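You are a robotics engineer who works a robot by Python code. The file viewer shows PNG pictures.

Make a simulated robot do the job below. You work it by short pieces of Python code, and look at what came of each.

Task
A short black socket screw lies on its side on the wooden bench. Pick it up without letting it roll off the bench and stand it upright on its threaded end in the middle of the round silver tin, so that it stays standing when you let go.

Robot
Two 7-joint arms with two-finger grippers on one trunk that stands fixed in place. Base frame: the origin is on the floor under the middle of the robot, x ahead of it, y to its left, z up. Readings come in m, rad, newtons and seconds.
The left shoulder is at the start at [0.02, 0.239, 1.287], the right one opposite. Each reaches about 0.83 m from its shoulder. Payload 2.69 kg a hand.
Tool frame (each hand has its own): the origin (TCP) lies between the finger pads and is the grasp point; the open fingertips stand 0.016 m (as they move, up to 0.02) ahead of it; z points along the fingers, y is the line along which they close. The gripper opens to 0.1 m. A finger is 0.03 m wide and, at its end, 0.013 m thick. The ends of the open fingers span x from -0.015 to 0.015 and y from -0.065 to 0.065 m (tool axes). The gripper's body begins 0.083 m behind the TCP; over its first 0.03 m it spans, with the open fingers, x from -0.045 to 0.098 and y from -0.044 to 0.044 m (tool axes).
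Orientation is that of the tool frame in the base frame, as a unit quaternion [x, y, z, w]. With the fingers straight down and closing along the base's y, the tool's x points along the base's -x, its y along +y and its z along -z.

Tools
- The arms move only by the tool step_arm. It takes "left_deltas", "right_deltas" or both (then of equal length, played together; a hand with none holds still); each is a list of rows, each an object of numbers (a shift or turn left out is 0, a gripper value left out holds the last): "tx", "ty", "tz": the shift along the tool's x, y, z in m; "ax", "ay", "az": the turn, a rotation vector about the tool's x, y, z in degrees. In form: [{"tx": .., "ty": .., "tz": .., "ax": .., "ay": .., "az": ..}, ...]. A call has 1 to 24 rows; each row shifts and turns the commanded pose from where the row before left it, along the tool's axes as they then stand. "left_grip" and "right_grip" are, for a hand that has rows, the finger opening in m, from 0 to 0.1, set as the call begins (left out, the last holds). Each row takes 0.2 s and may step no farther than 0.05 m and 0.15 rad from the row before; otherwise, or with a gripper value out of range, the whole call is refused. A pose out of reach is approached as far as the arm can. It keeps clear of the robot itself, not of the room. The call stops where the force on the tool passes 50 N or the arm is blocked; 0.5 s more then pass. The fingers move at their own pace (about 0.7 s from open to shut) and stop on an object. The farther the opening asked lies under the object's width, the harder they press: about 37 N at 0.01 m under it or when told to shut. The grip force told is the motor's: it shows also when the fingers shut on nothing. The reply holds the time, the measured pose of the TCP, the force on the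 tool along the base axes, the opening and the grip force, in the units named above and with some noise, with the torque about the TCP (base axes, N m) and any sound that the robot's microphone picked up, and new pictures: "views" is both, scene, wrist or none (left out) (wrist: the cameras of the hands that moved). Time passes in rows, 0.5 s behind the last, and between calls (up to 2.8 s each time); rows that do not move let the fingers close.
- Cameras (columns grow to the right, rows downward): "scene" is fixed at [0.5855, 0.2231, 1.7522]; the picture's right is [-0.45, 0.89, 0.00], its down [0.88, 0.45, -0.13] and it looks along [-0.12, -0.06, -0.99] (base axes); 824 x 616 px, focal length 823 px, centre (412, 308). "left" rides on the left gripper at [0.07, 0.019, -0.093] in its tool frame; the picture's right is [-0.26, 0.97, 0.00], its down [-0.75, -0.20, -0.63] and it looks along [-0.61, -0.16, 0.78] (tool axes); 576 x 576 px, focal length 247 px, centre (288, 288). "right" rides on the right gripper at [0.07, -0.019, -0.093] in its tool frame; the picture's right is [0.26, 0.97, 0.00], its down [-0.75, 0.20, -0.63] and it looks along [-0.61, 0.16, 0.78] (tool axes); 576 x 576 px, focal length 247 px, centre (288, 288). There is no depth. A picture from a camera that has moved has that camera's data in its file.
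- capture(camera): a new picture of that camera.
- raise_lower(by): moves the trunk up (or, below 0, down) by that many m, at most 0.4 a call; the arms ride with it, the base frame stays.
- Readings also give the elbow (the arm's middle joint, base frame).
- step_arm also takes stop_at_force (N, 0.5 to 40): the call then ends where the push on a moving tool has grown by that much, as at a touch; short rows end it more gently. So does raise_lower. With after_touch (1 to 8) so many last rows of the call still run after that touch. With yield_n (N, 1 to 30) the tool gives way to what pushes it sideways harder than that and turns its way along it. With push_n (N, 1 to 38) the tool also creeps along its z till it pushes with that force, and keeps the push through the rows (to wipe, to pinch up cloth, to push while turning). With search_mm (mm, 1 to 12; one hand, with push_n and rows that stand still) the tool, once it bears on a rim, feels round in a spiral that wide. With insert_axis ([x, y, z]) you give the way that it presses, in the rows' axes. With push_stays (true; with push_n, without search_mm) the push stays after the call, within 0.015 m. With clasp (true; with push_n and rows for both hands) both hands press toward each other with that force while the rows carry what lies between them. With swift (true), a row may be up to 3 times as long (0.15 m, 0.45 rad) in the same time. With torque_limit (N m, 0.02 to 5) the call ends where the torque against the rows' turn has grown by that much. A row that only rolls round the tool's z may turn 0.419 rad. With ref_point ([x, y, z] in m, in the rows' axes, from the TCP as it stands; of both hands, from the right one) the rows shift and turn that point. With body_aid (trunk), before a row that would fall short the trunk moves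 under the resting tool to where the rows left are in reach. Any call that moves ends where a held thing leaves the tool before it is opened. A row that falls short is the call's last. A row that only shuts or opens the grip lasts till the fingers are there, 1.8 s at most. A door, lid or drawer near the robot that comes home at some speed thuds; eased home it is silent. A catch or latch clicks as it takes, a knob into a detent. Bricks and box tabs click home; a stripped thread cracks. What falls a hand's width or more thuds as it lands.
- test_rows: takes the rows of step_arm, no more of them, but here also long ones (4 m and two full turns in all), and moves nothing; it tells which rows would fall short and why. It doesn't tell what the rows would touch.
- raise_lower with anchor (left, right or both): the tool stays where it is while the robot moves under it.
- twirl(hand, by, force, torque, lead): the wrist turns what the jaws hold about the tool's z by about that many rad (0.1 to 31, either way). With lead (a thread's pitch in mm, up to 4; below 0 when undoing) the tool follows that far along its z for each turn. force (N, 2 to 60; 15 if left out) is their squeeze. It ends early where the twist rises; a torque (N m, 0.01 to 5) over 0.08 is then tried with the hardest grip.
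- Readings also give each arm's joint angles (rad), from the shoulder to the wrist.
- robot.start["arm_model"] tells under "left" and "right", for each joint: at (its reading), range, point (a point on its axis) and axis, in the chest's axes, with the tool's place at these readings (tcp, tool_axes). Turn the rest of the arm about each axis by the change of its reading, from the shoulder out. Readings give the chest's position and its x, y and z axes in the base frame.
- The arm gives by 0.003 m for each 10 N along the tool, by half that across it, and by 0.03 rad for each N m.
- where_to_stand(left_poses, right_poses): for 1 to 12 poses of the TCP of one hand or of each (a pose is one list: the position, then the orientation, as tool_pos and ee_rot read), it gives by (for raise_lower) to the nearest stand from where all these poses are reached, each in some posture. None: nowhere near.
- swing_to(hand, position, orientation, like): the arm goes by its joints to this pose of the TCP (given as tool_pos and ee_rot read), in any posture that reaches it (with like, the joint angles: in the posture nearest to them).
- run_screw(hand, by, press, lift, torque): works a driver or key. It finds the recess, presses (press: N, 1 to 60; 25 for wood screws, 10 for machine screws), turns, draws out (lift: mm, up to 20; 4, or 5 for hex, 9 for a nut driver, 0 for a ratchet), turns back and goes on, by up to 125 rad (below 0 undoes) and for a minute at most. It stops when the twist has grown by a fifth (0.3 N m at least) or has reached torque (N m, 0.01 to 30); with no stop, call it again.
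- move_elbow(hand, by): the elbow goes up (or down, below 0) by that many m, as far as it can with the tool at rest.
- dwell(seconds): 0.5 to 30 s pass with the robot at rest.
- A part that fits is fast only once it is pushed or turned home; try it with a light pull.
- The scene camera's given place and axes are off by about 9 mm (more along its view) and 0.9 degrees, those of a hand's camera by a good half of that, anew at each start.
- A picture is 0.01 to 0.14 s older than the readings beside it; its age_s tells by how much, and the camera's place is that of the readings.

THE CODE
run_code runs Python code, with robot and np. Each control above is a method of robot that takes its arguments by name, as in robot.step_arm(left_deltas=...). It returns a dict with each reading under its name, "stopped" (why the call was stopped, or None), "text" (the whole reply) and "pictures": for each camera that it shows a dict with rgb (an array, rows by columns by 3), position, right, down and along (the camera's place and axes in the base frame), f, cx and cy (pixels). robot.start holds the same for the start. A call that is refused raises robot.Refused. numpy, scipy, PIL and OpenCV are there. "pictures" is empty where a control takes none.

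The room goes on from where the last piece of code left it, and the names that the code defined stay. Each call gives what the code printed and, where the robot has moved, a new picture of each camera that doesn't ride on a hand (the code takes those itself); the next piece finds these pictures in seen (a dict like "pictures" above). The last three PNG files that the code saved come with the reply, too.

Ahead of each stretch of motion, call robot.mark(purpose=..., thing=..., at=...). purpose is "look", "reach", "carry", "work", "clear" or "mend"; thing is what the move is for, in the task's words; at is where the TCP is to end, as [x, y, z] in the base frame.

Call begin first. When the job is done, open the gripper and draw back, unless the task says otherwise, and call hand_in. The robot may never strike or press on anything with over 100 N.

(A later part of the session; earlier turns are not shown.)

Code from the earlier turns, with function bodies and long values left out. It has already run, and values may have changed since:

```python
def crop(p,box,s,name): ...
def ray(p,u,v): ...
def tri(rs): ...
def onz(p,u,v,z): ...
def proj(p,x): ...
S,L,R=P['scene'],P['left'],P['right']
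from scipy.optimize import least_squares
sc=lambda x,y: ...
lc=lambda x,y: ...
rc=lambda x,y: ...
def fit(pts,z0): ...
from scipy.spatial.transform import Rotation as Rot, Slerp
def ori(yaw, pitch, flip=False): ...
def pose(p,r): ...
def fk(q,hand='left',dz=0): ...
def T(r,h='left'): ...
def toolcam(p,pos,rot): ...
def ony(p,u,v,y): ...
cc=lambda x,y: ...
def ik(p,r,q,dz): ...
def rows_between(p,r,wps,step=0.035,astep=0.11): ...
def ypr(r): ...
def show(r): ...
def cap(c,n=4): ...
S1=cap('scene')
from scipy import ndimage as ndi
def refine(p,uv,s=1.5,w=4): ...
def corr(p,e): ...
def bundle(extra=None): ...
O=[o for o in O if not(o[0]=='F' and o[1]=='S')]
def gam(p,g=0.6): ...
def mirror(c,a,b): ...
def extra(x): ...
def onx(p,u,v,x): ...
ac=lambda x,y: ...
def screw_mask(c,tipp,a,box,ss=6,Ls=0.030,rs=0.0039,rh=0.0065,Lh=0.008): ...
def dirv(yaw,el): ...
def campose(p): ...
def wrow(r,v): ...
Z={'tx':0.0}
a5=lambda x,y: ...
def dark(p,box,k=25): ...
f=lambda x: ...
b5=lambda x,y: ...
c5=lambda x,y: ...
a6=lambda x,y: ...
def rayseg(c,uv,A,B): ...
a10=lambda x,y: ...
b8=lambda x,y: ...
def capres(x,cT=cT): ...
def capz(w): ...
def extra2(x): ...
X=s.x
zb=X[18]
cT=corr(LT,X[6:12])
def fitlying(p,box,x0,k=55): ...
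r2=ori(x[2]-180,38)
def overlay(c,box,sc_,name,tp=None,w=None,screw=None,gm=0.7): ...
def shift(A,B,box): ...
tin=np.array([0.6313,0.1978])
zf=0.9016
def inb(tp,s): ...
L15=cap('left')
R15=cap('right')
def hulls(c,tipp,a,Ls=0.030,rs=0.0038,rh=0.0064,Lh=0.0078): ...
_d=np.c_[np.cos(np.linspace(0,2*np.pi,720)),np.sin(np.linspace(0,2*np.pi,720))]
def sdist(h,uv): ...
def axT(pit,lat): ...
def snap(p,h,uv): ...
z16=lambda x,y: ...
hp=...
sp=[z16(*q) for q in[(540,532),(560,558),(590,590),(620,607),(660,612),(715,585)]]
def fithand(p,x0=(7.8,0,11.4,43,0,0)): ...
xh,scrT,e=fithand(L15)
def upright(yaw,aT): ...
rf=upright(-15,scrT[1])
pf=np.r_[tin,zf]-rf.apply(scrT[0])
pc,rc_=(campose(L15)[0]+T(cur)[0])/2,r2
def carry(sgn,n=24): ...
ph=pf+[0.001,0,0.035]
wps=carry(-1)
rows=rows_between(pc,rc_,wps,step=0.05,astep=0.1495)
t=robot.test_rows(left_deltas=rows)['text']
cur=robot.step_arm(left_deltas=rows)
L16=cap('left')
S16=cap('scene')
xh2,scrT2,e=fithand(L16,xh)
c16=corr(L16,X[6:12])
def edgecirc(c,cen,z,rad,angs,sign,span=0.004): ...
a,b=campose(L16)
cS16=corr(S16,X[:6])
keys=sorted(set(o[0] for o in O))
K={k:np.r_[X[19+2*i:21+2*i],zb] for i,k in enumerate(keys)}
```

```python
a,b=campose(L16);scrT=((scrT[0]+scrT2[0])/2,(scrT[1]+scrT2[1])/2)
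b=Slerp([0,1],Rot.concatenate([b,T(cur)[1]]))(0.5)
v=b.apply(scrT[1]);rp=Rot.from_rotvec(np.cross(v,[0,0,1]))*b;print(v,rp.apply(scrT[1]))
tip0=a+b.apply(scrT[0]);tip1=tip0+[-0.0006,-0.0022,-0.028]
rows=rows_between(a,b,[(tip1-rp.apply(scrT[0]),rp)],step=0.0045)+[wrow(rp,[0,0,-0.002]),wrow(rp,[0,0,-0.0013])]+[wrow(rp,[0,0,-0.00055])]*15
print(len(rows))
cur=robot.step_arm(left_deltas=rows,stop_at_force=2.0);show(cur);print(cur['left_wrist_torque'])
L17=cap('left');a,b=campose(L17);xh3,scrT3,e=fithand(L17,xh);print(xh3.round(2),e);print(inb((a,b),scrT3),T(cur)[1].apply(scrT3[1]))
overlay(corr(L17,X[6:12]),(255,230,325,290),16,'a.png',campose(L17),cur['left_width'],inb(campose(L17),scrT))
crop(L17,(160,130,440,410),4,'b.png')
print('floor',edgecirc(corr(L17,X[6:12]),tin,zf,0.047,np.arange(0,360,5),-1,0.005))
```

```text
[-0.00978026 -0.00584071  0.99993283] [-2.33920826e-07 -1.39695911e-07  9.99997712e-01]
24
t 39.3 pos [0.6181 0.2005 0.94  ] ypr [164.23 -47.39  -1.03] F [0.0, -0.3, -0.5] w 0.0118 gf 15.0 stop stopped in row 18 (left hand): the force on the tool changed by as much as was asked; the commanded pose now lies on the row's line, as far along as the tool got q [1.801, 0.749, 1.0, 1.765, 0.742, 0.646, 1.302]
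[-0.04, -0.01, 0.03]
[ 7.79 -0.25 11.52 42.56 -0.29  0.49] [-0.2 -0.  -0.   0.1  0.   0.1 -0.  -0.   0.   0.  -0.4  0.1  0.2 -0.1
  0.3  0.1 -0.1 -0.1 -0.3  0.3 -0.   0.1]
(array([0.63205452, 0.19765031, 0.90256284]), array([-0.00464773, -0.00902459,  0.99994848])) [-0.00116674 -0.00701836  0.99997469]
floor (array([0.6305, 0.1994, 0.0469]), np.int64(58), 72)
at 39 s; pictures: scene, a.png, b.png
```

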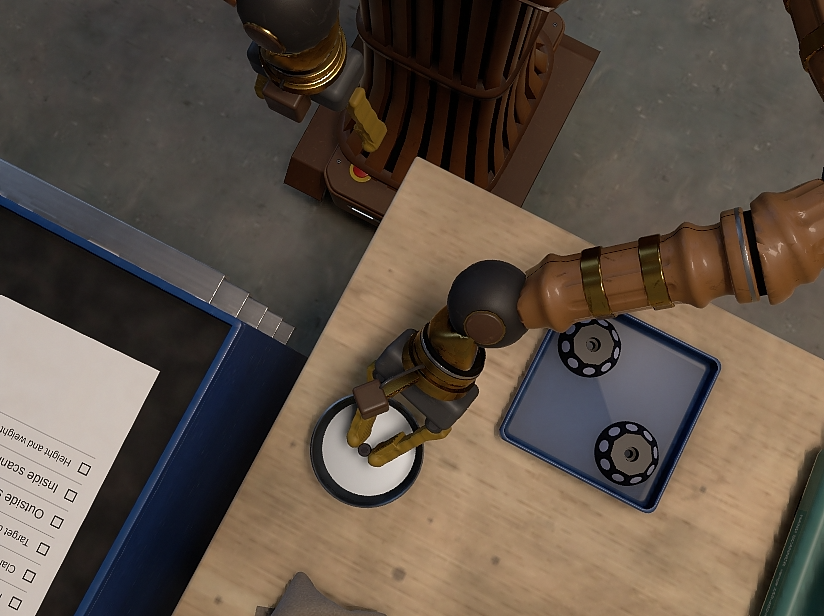

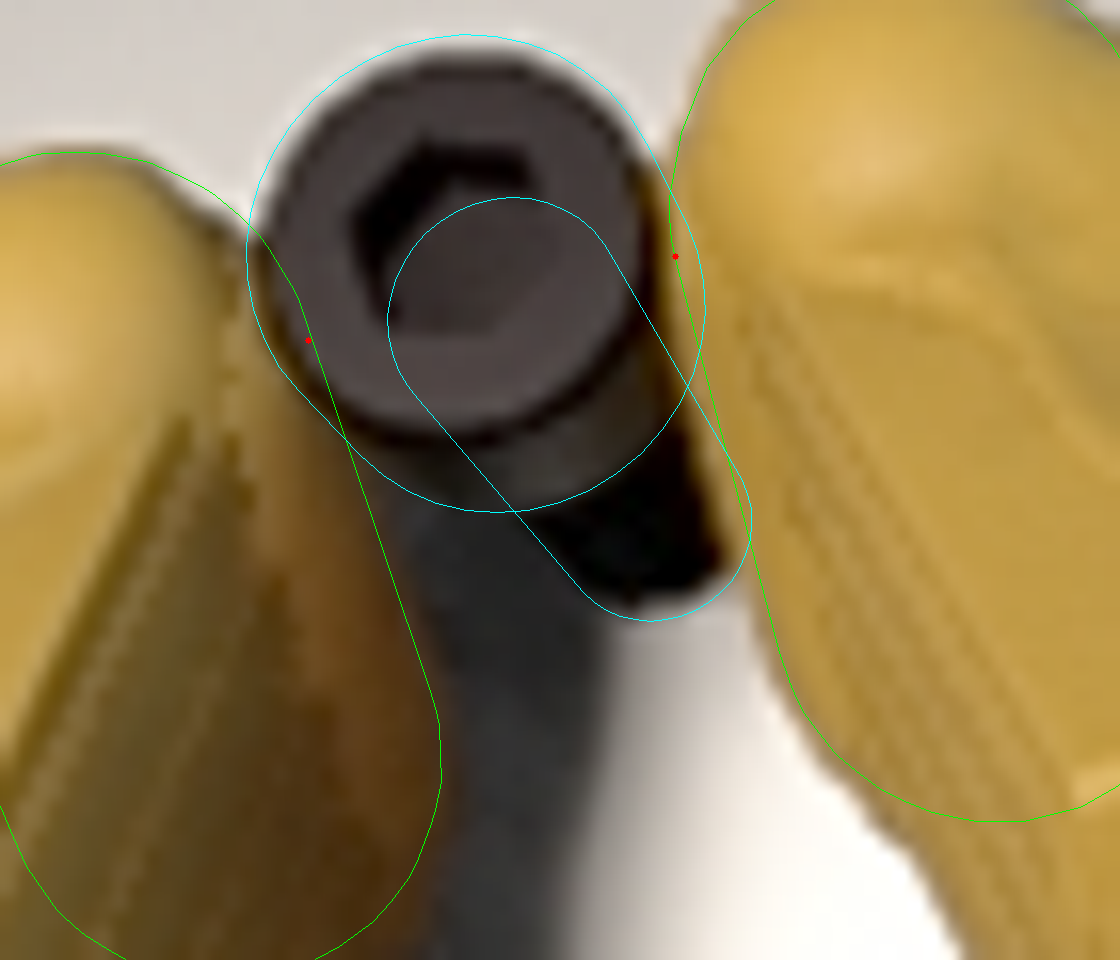

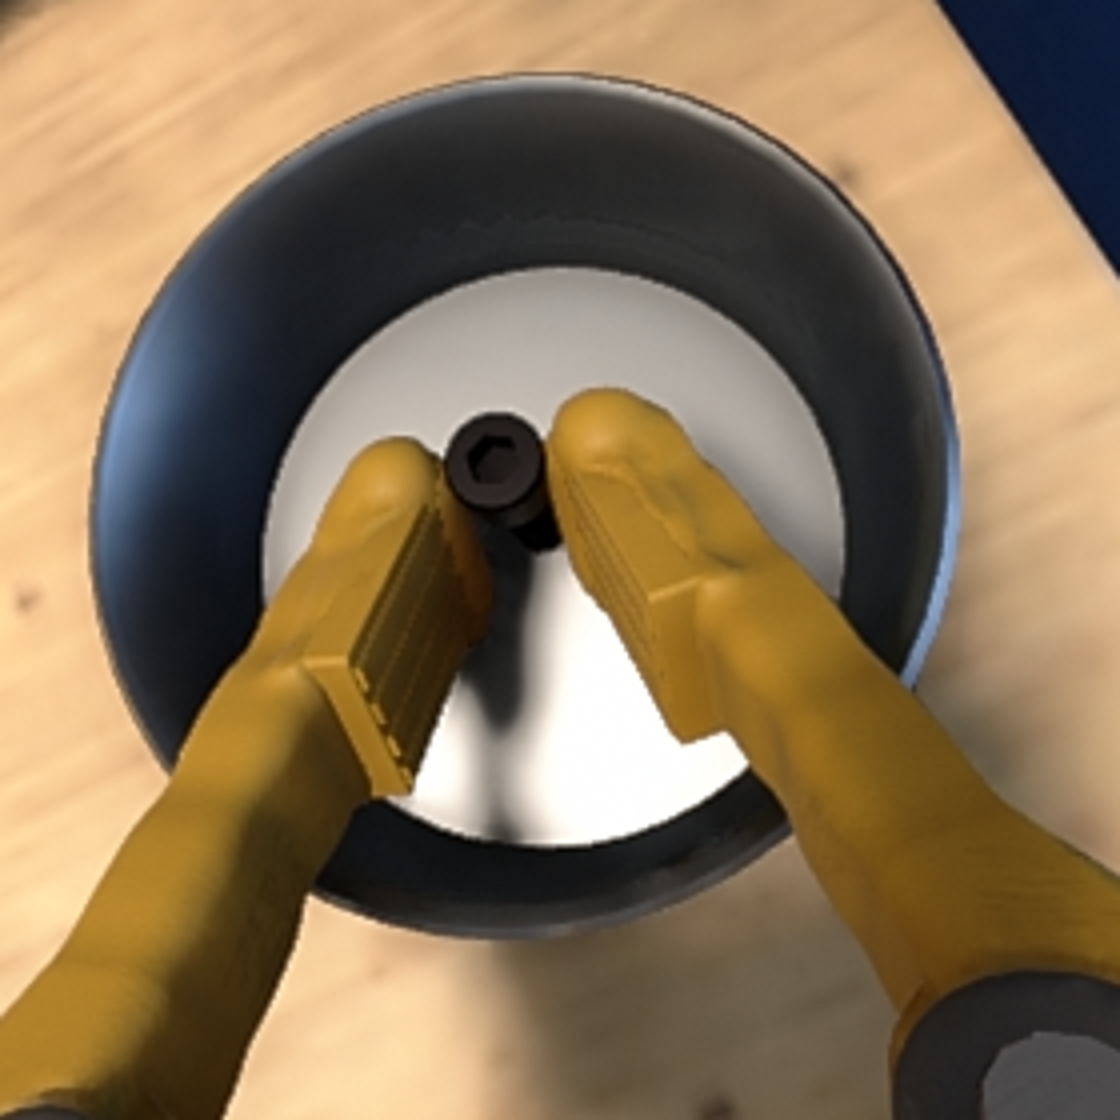

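```python
cur=robot.step_arm(left_deltas=[wrow(rp,[0,0,-0.0004])]*2+[Z]*5);show(cur);print(cur['left_wrist_torque'],cur.get('left_mean force'))
L18=cap('left');a,b=campose(L18);xh3,scrT3,e=fithand(L18,xh);print(xh3.round(2),e);print(inb((a,b),scrT3))
print('floor',edgecirc(corr(L18,X[6:12]),tin,zf,0.047,np.arange(0,360,5),-1,0.005))
print(shift(L17,L18,(250,140,350,205)),shift(L17,L18,(268,230,302,272)))
crop(gam(L18,0.6),(250,225,330,325),10,'a.png')
R18=cap('right');crop(gam(R18,0.7),(310,365,450,490),7,'b.png')
S18=cap('scene');print(shift(S1,S18,(305,470,430,512)))
```

```text
t 40.8 pos [0.6177 0.2001 0.9401] ypr [164.22 -47.5   -1.05] F [-1.5, 0.7, -0.4] w 0.0118 gf 15.0 stop None q [1.801, 0.749, 1.0, 1.768, 0.74, 0.648, 1.304]
[-0.03, 0.0, -0.04] [0.16, 0.0, -0.37]
[ 7.65 -0.2  11.26 43.5  -0.53  0.08] [-0.1  0.1  0.1  0.1  0.  -0.   0.1 -0.  -0.1 -0.2 -0.6 -0.4 -0.6  1.5
  0.1  0.1  0.   0.1 -0.2  0.1 -0.   0. ]
(array([0.63183743, 0.19701888, 0.9027606 ]), array([-1.97995504e-02, -8.60958614e-04,  9.99803599e-01]))
floor (array([0.6305, 0.1993, 0.0468]), np.int64(59), 72)
(array([-0.79, -0.02], dtype=float32), 1.0) (array([0.02, 0.02], dtype=float32), 1.0)
(array([ 0.04, -0.02], dtype=float32), 0.999)
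at 41 s; pictures: scene, a.png, b.png
```

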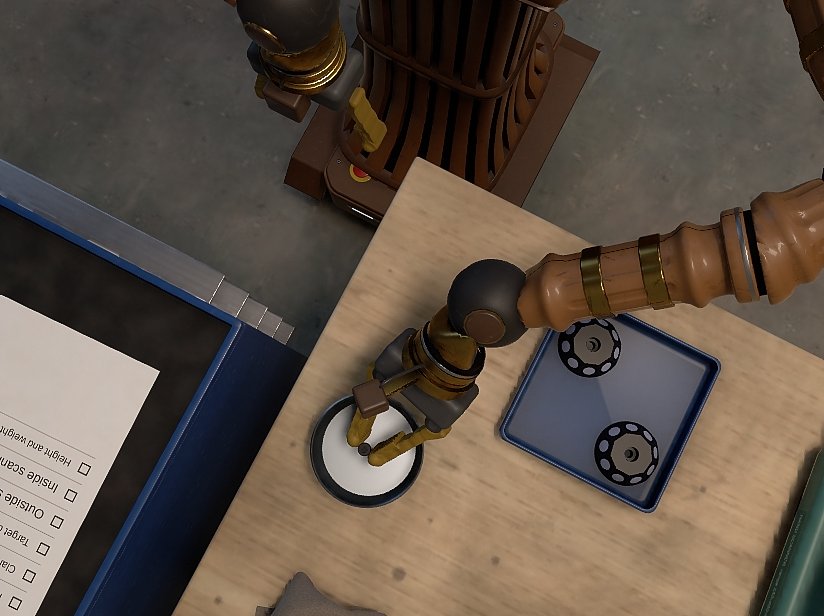

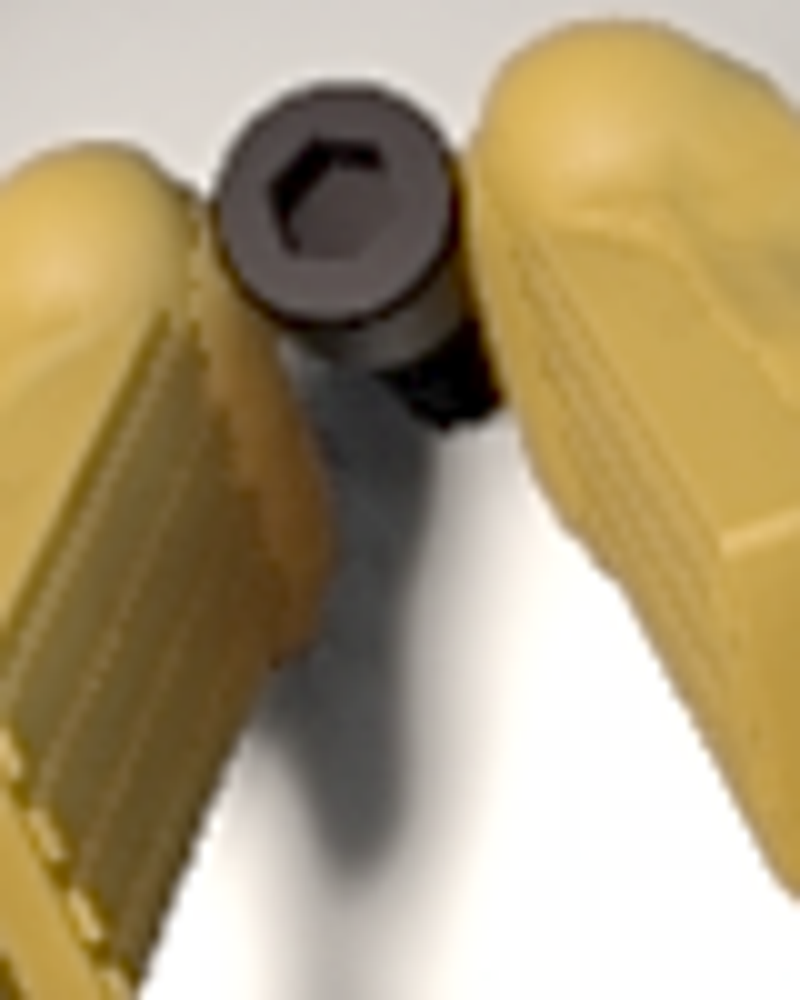

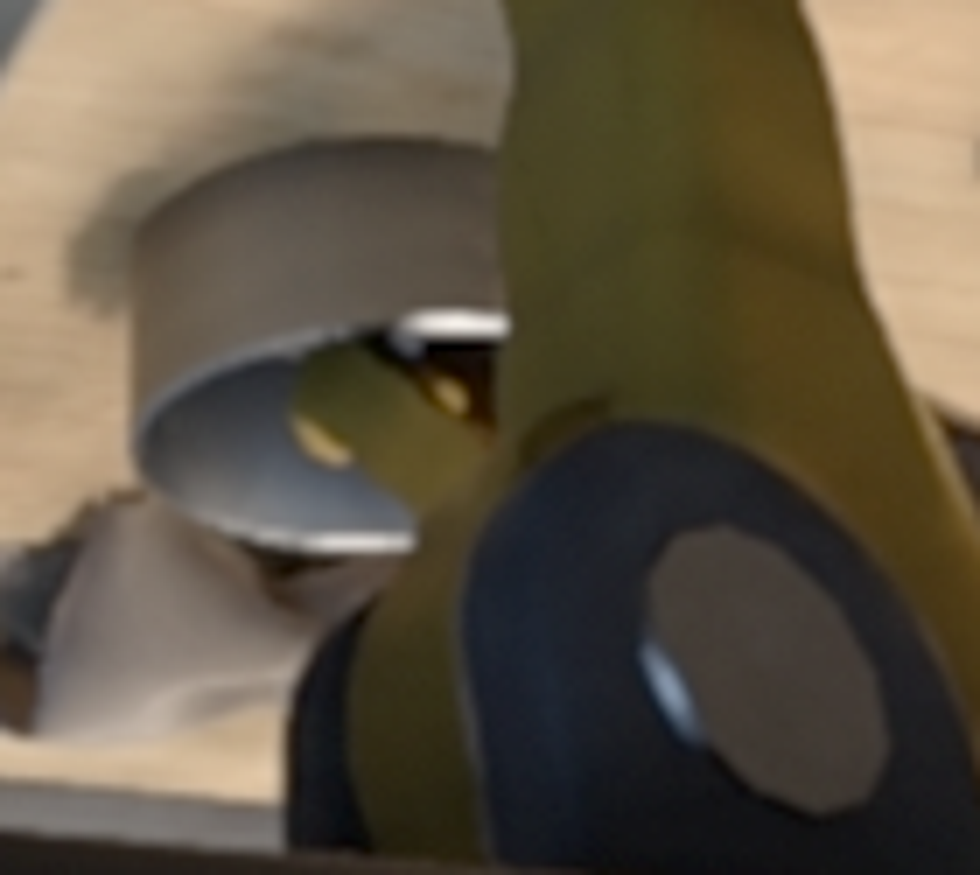

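```python
cur=robot.step_arm(left_deltas=[wrow(rp,[0,0,-0.0004])]*10,stop_at_force=2.5);show(cur);print(cur['left_wrist_torque'])
L19=cap('left');a,b=campose(L19);print(inb((a,b),scrT))
print('floor',edgecirc(corr(L19,X[6:12]),tin,zf,0.047,np.arange(0,360,5),-1,0.005))
print(shift(L18,L19,(250,140,350,205)),'head',shift(L18,L19,(268,230,302,258)),'tip',shift(L18,L19,(286,258,304,274)))
crop(gam(L19,0.6),(250,225,330,325),10,'a.png')
cur=robot.dwell(seconds=0.8);show(cur);print(cur['left_wrist_torque'],cur.get('left_mean force'))
```

```text
t 42.5 pos [0.6176 0.1987 0.9395] ypr [164.24 -47.77  -0.95] F [-0.9, 0.0, -1.3] w 0.0118 gf 15.4 stop stopped in row 6 (left hand): the force on the tool changed by as much as was asked; the commanded pose now lies on the row's line, as far along as the tool got q [1.799, 0.749, 1.002, 1.766, 0.735, 0.648, 1.307]
[0.0, 0.0, 0.0]
(array([0.63232553, 0.19604096, 0.90349632]), array([-0.00716328, -0.00281328,  0.9999681 ]))
floor (array([0.6307, 0.1987, 0.0471]), np.int64(59), 72)
(array([0.03, 1.19], dtype=float32), 0.997) head (array([-0.  , -0.01], dtype=float32), 1.0) tip (array([0.  , 0.05], dtype=float32), 0.998)
t 43.3 pos [0.6171 0.1988 0.9383] ypr [164.41 -47.25  -0.93] F [0.0, -0.4, -0.1] w 0.0118 gf 15.0 stop None q [1.805, 0.749, 0.998, 1.766, 0.747, 0.646, 1.3]
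[-0.01, -0.02, -0.01] [-0.16, 0.48, 0.02]
at 43 s; pictures: scene, a.png
```

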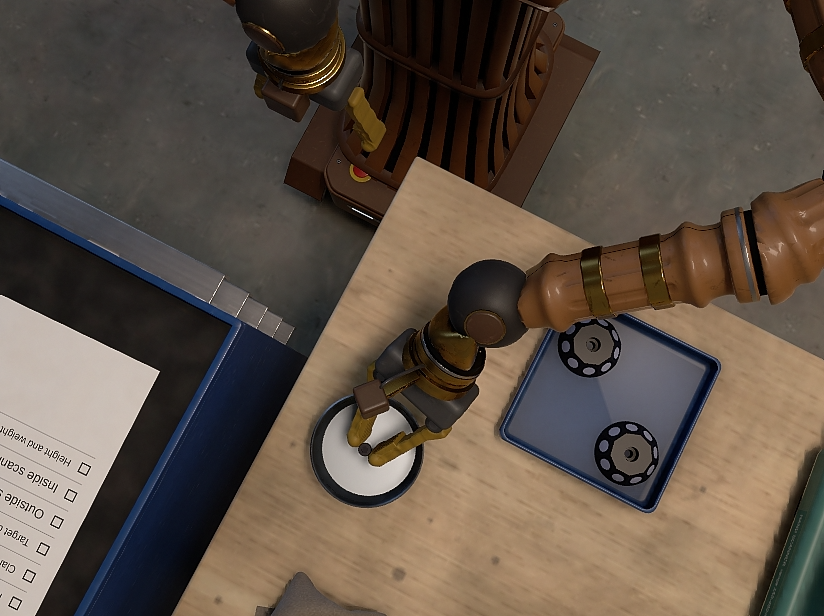

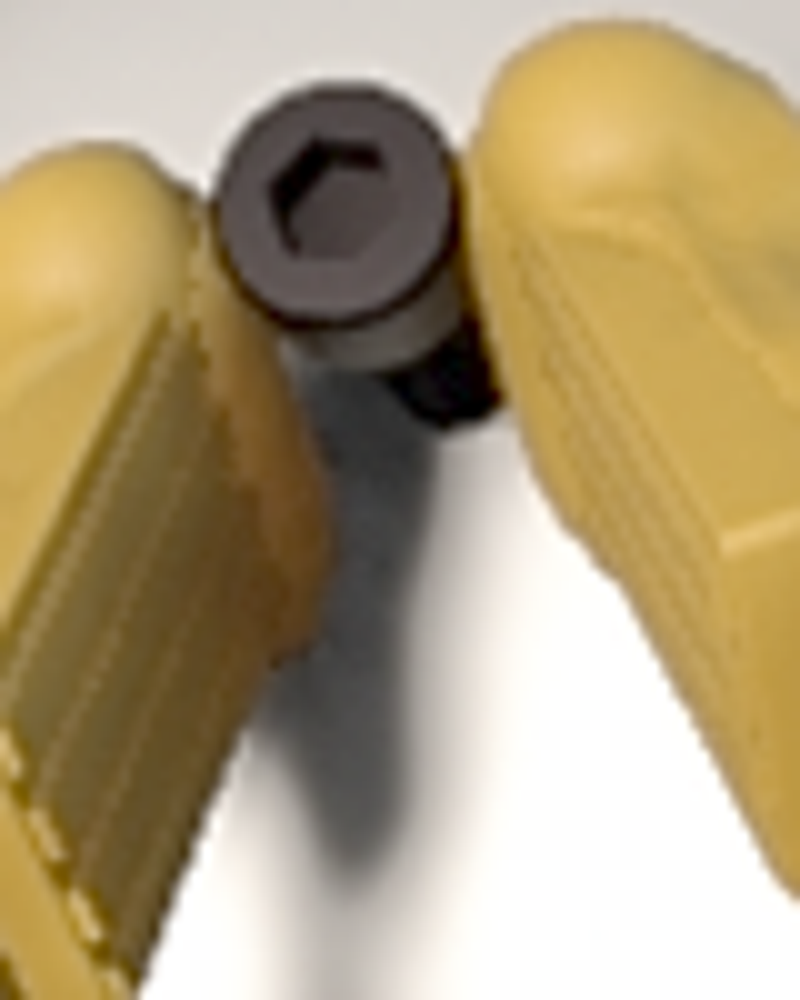

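```python
cur=robot.step_arm(left_deltas=[wrow(rp,[0,0,-0.0005])]*2+[Z]*5);show(cur);print(cur['left_wrist_torque'],cur.get('left_mean force'))
for i in range(2):
    cur=robot.dwell(seconds=0.5);print(cur['left_tool_pos'],cur['left_wrist_torque'],cur.get('left_mean force'))
L20=cap('left');a,b=campose(L20);print(inb((a,b),scrT))
print('floor',edgecirc(corr(L20,X[6:12]),tin,zf,0.047,np.arange(0,360,5),-1,0.005))
print(shift(L18,L20,(250,140,350,205)),'head',shift(L18,L20,(268,230,302,258)),'tip',shift(L18,L20,(286,258,304,274)))
crop(gam(L20,0.6),(250,225,330,325),10,'a.png')
S20=cap('scene');print(shift(S1,S20,(305,470,430,512)));crop(gam(S20,0.7),(300,380,450,520),7,'b.png')
```

```text
t 44.7 pos [0.6166 0.2005 0.9383] ypr [164.29 -47.51  -0.89] F [0.3, -1.6, 2.4] w 0.0118 gf 14.4 stop None q [1.799, 0.749, 1.0, 1.765, 0.74, 0.644, 1.304]
[-0.05, -0.07, -0.02] [0.17, -0.49, 0.87]
[0.6166, 0.2005, 0.9383] [-0.07, -0.07, -0.03] [0.07, -0.78, 2.31]
[0.6165, 0.2006, 0.9383] [-0.04, -0.08, -0.02] [0.36, -0.3, 2.36]
(array([0.63136602, 0.19680253, 0.9025413 ]), array([-3.96537696e-03, -3.61848749e-04,  9.99989784e-01]))
floor (array([0.6304, 0.1987, 0.047 ]), np.int64(58), 72)
(array([ 1.  , -1.07], dtype=float32), 0.998) head (array([-0.02,  0.01], dtype=float32), 1.0) tip (array([-0.27, -0.18], dtype=float32), 0.994)
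(array([ 0.11, -0.02], dtype=float32), 0.998)
at 46 s; pictures: scene, a.png, b.png
```

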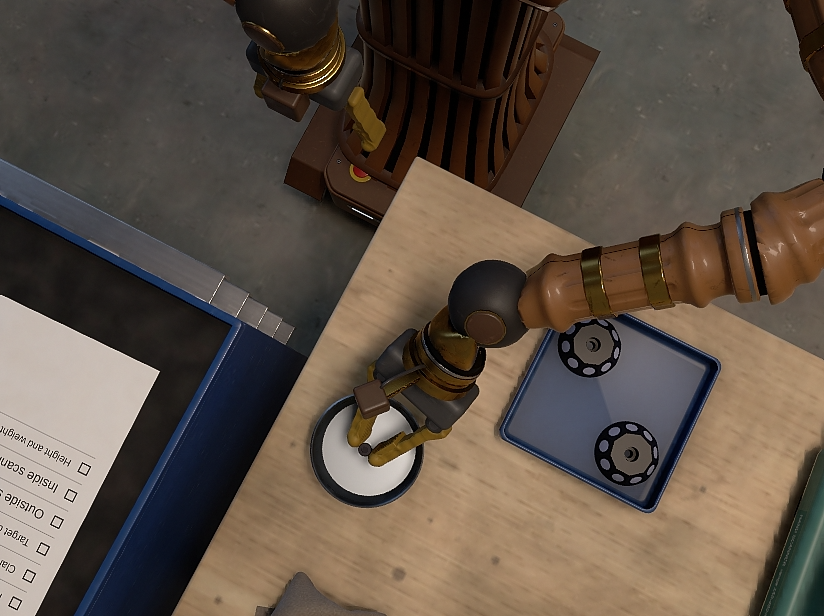

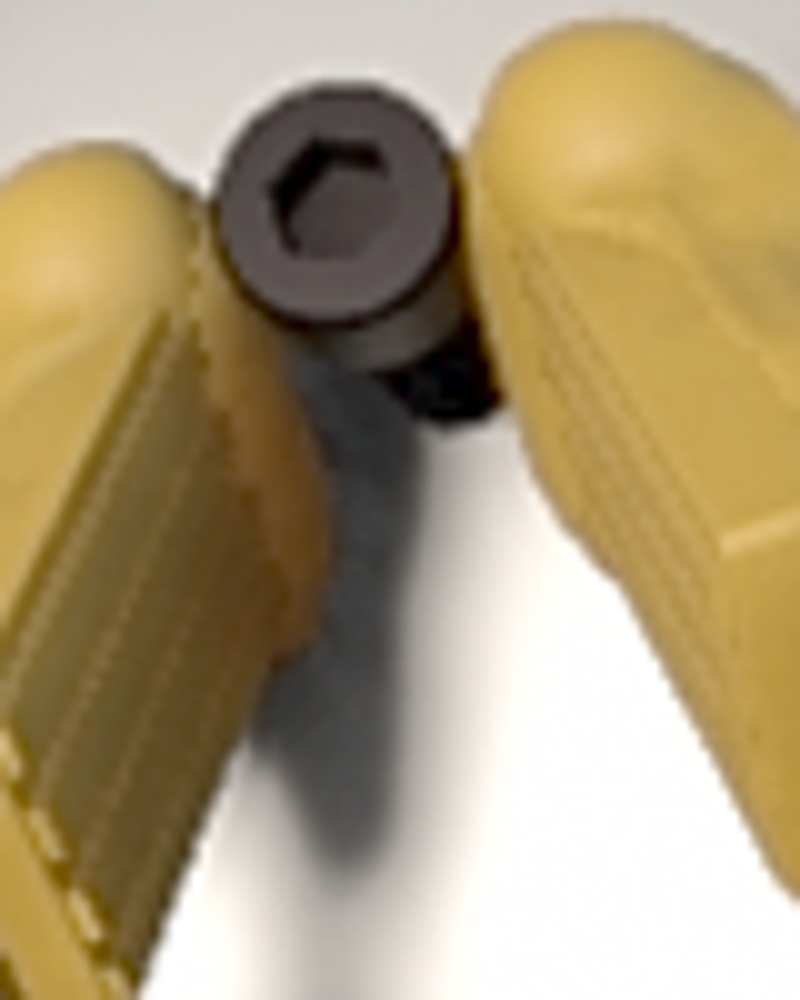

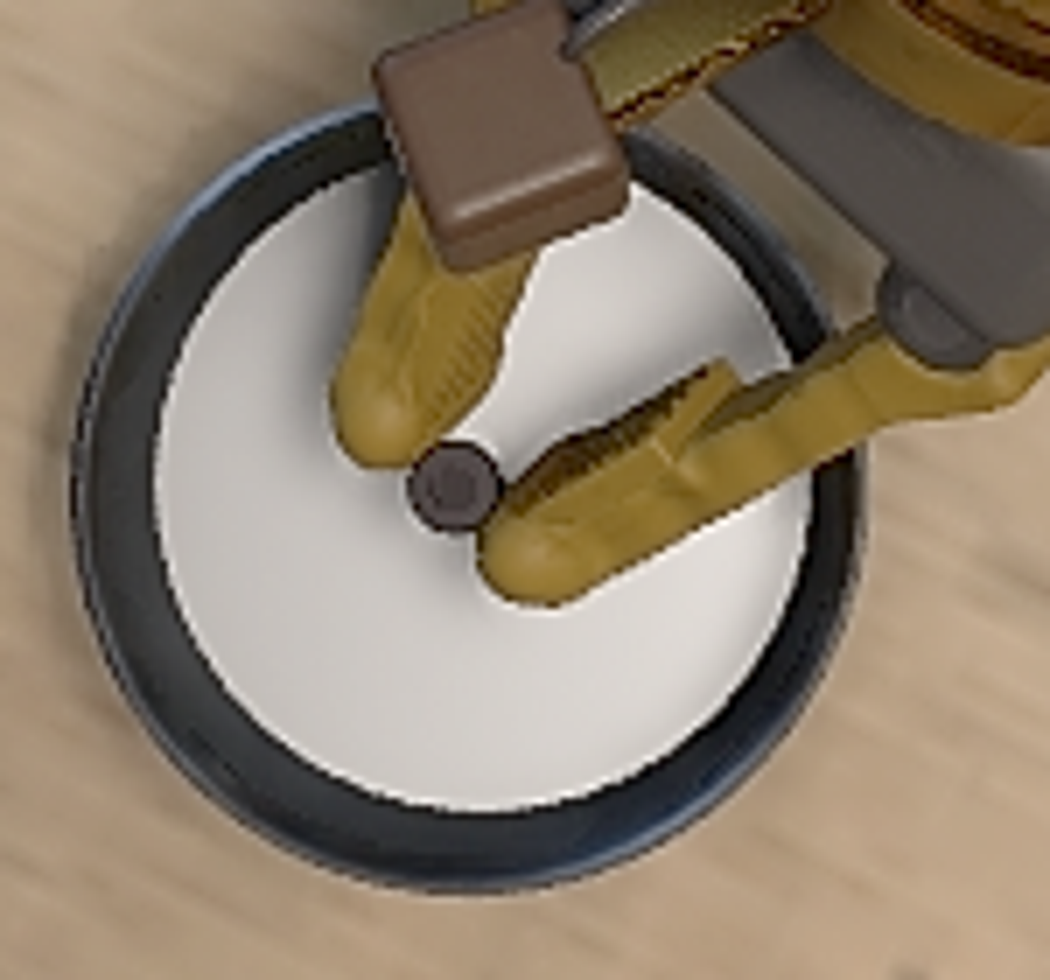

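```python
robot.mark(purpose='clear',thing='black socket screw',at=[0.535,0.26,1.07])
cur=robot.step_arm(left_deltas=[wrow(rp,[0,0,0.0005])]+[Z]*4);show(cur);print(cur['left_wrist_torque'],cur.get('left_mean force'))
Lx=cap('left');print(shift(L20,Lx,(250,140,350,205)),'tip',shift(L18,Lx,(286,258,304,274)),inb(campose(Lx),scrT))
assert np.abs(shift(L18,Lx,(286,258,304,274))[0]).max()<1.5
cur=robot.step_arm(left_deltas=[Z]*5,left_grip=0.018);show(cur)
L21=cap('left');crop(gam(L21,0.6),(250,225,330,325),10,'a.png')
```

```text
t 47.0 pos [0.6169 0.2006 0.9384] ypr [164.32 -47.36  -0.86] F [0.3, -0.3, -0.3] w 0.0118 gf 15.3 stop None q [1.803, 0.749, 0.998, 1.765, 0.745, 0.644, 1.302]
[0.01, 0.01, 0.01] [-0.46, -0.13, 0.78]
(array([0.32, 0.29], dtype=float32), 0.994) tip (array([-0.22, -0.19], dtype=float32), 0.996) (array([0.63101291, 0.19774048, 0.90308166]), array([-0.00172506, -0.00288464,  0.99999206]))
t 48.3 pos [0.6167 0.2001 0.9384] ypr [164.29 -47.51  -0.89] F [0.3, -0.5, 0.7] w 0.0179 gf 0.1 stop None q [1.801, 0.749, 1.0, 1.765, 0.742, 0.644, 1.304]
at 48 s; pictures: scene, a.png
```

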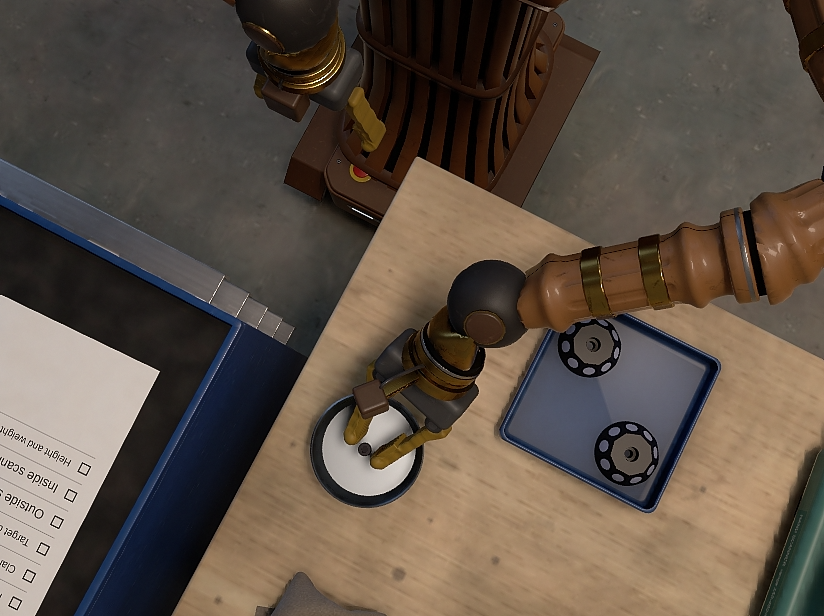

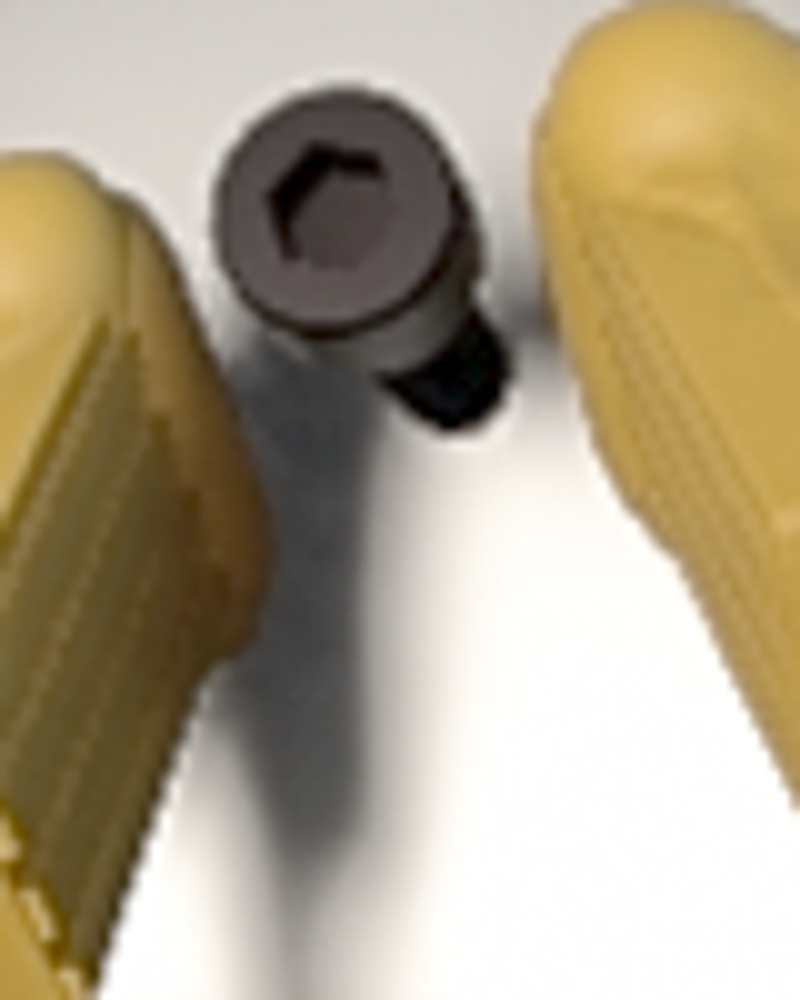

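```python
d=np.array([np.sin(np.radians(12)),0,-np.cos(np.radians(12))]);print(rp.apply(d))
mk=lambda s:dict(tx=float(d[0]*s),tz=float(d[2]*s))
end=np.array(cur['left_tool_pos'])+rp.apply(d)*0.16
robot.mark(purpose='clear',thing='black socket screw',at=[float(v) for v in end])
A=[mk(s) for s in[0.002,0.004,0.006,0.008,0.012,0.016,0.02]];B=[mk(s) for s in[0.02,0.027,0.027,0.018]]
t=robot.test_rows(left_deltas=A+B)['text'];print(t);assert t.startswith('every')
cur=robot.step_arm(left_deltas=A);show(cur)
cur=robot.step_arm(left_deltas=B,left_grip=0.1);show(cur)
cur=robot.dwell(seconds=2.0)
L22=cap('left');S22=cap('scene');R22=cap('right')
c22=corr(L22,X[6:12]);u,v=proj(c22,np.r_[tin,0.92]).astype(int)
crop(L22,(u-80,v-80,u+80,v+80),6,'a.png');crop(S22,(300,380,440,520),7,'b.png');crop(gam(R22,0.7),(310,365,410,460),8,'c.png')
cS22=corr(S22,X[:6]);fl=edgecirc(cS22,tin,zf,0.047,np.arange(0,360,5),-1)[0]
g_=S22['rgb'][435:465,350:380].mean(2);ys,xs=np.nonzero(g_<120)
h=onz(cS22,xs.mean()+350.5,ys.mean()+435.5,zf+0.034);print(fl,h,(h[:2]-fl[:2])*1000)
for nm,box in dict(c1=(555,280,595,310),c2=(630,490,670,522),tin=(305,470,430,512)).items(): print(nm,shift(S,S22,box))
```

```text
[-0.56229522  0.13919253  0.81513773]
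every row is in reach
t 50.3 pos [0.5779 0.2086 0.9933] ypr [164.29 -47.51  -0.89] F [-0.3, 0.2, -0.5] w 0.0179 gf 0.1 stop None q [1.97, 0.86, 0.977, 1.97, 0.84, 0.738, 1.262]
t 51.7 pos [0.5272 0.2223 1.0693] ypr [163.89 -47.22  -1.28] F [0.2, -0.1, 0.9] w 0.1 gf 0.1 stop None q [2.222, 0.993, 0.967, 2.159, 1.061, 0.855, 1.133]
[0.6313 0.1978 0.0471] [0.63245684 0.1954546  0.9356    ] [ 1.15683637 -2.34539839]
c1 (array([16.36,  2.39], dtype=float32), 0.484)
c2 (array([0.01, 0.  ], dtype=float32), 1.0)
tin (array([0.07, 0.03], dtype=float32), 0.999)
at 54 s; pictures: scene, a.png, b.png, c.png
```

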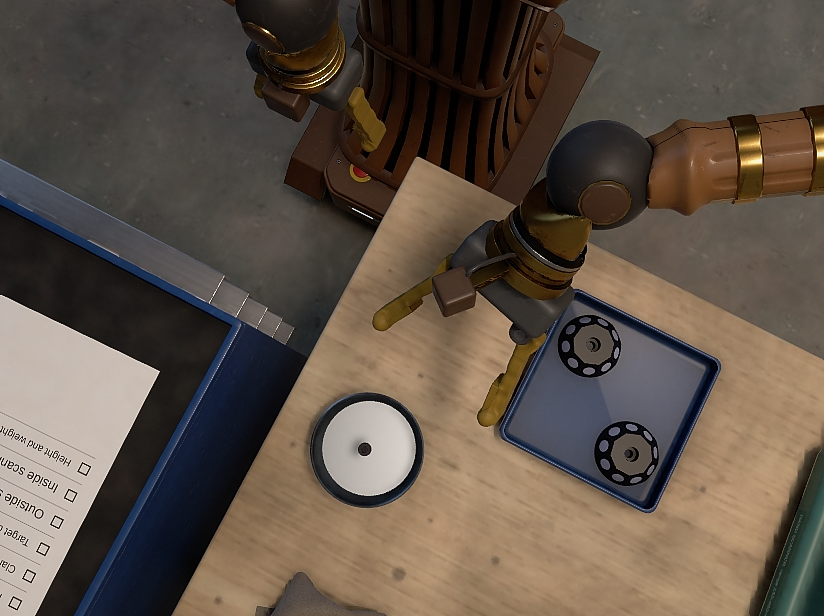

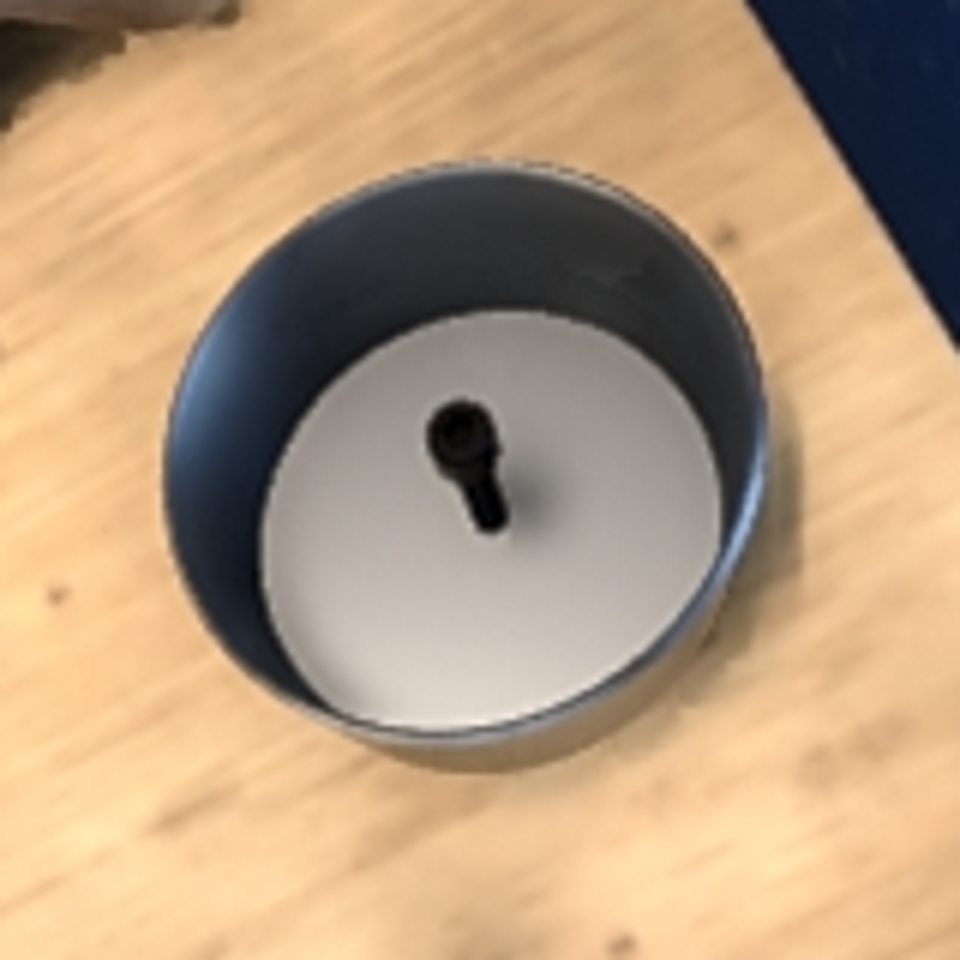

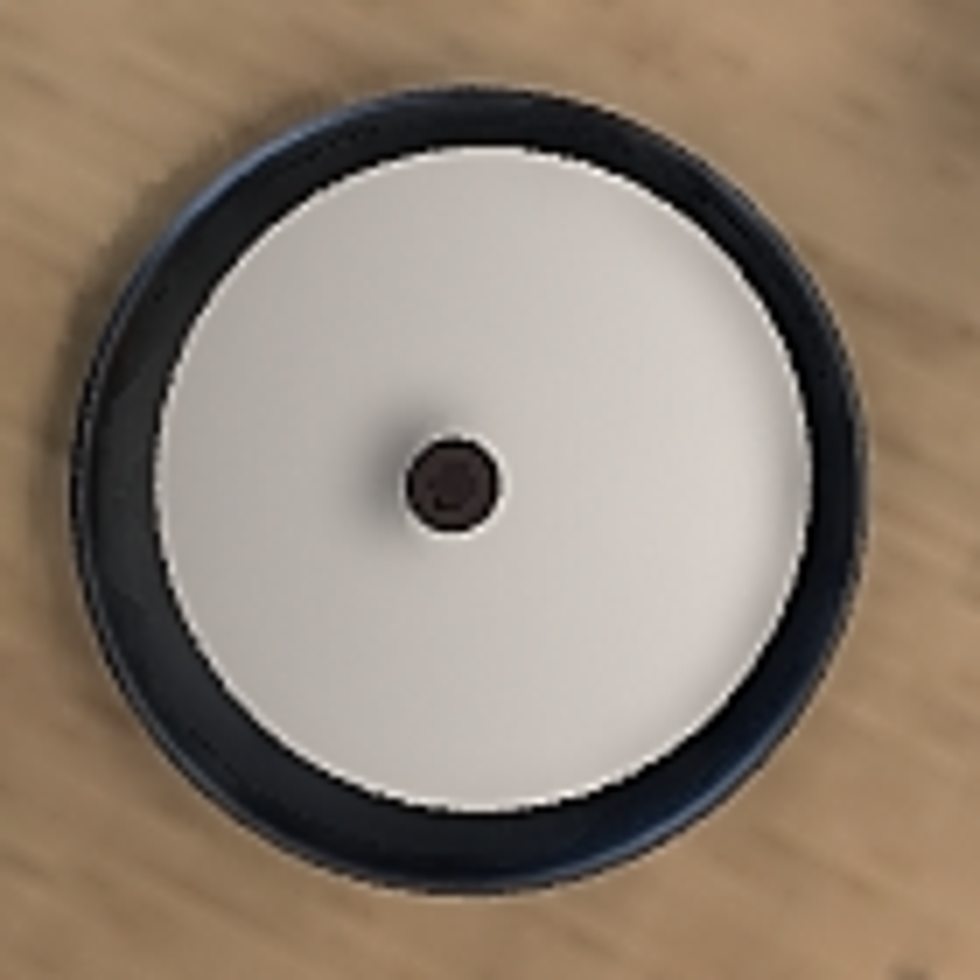

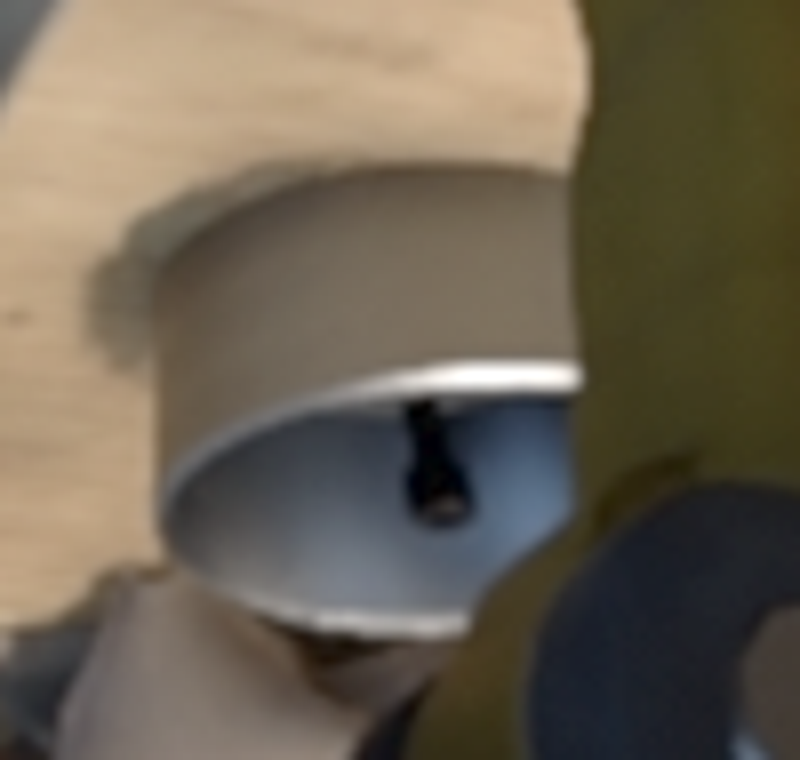

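Request:
hand_in()

```text
Handed in.
```

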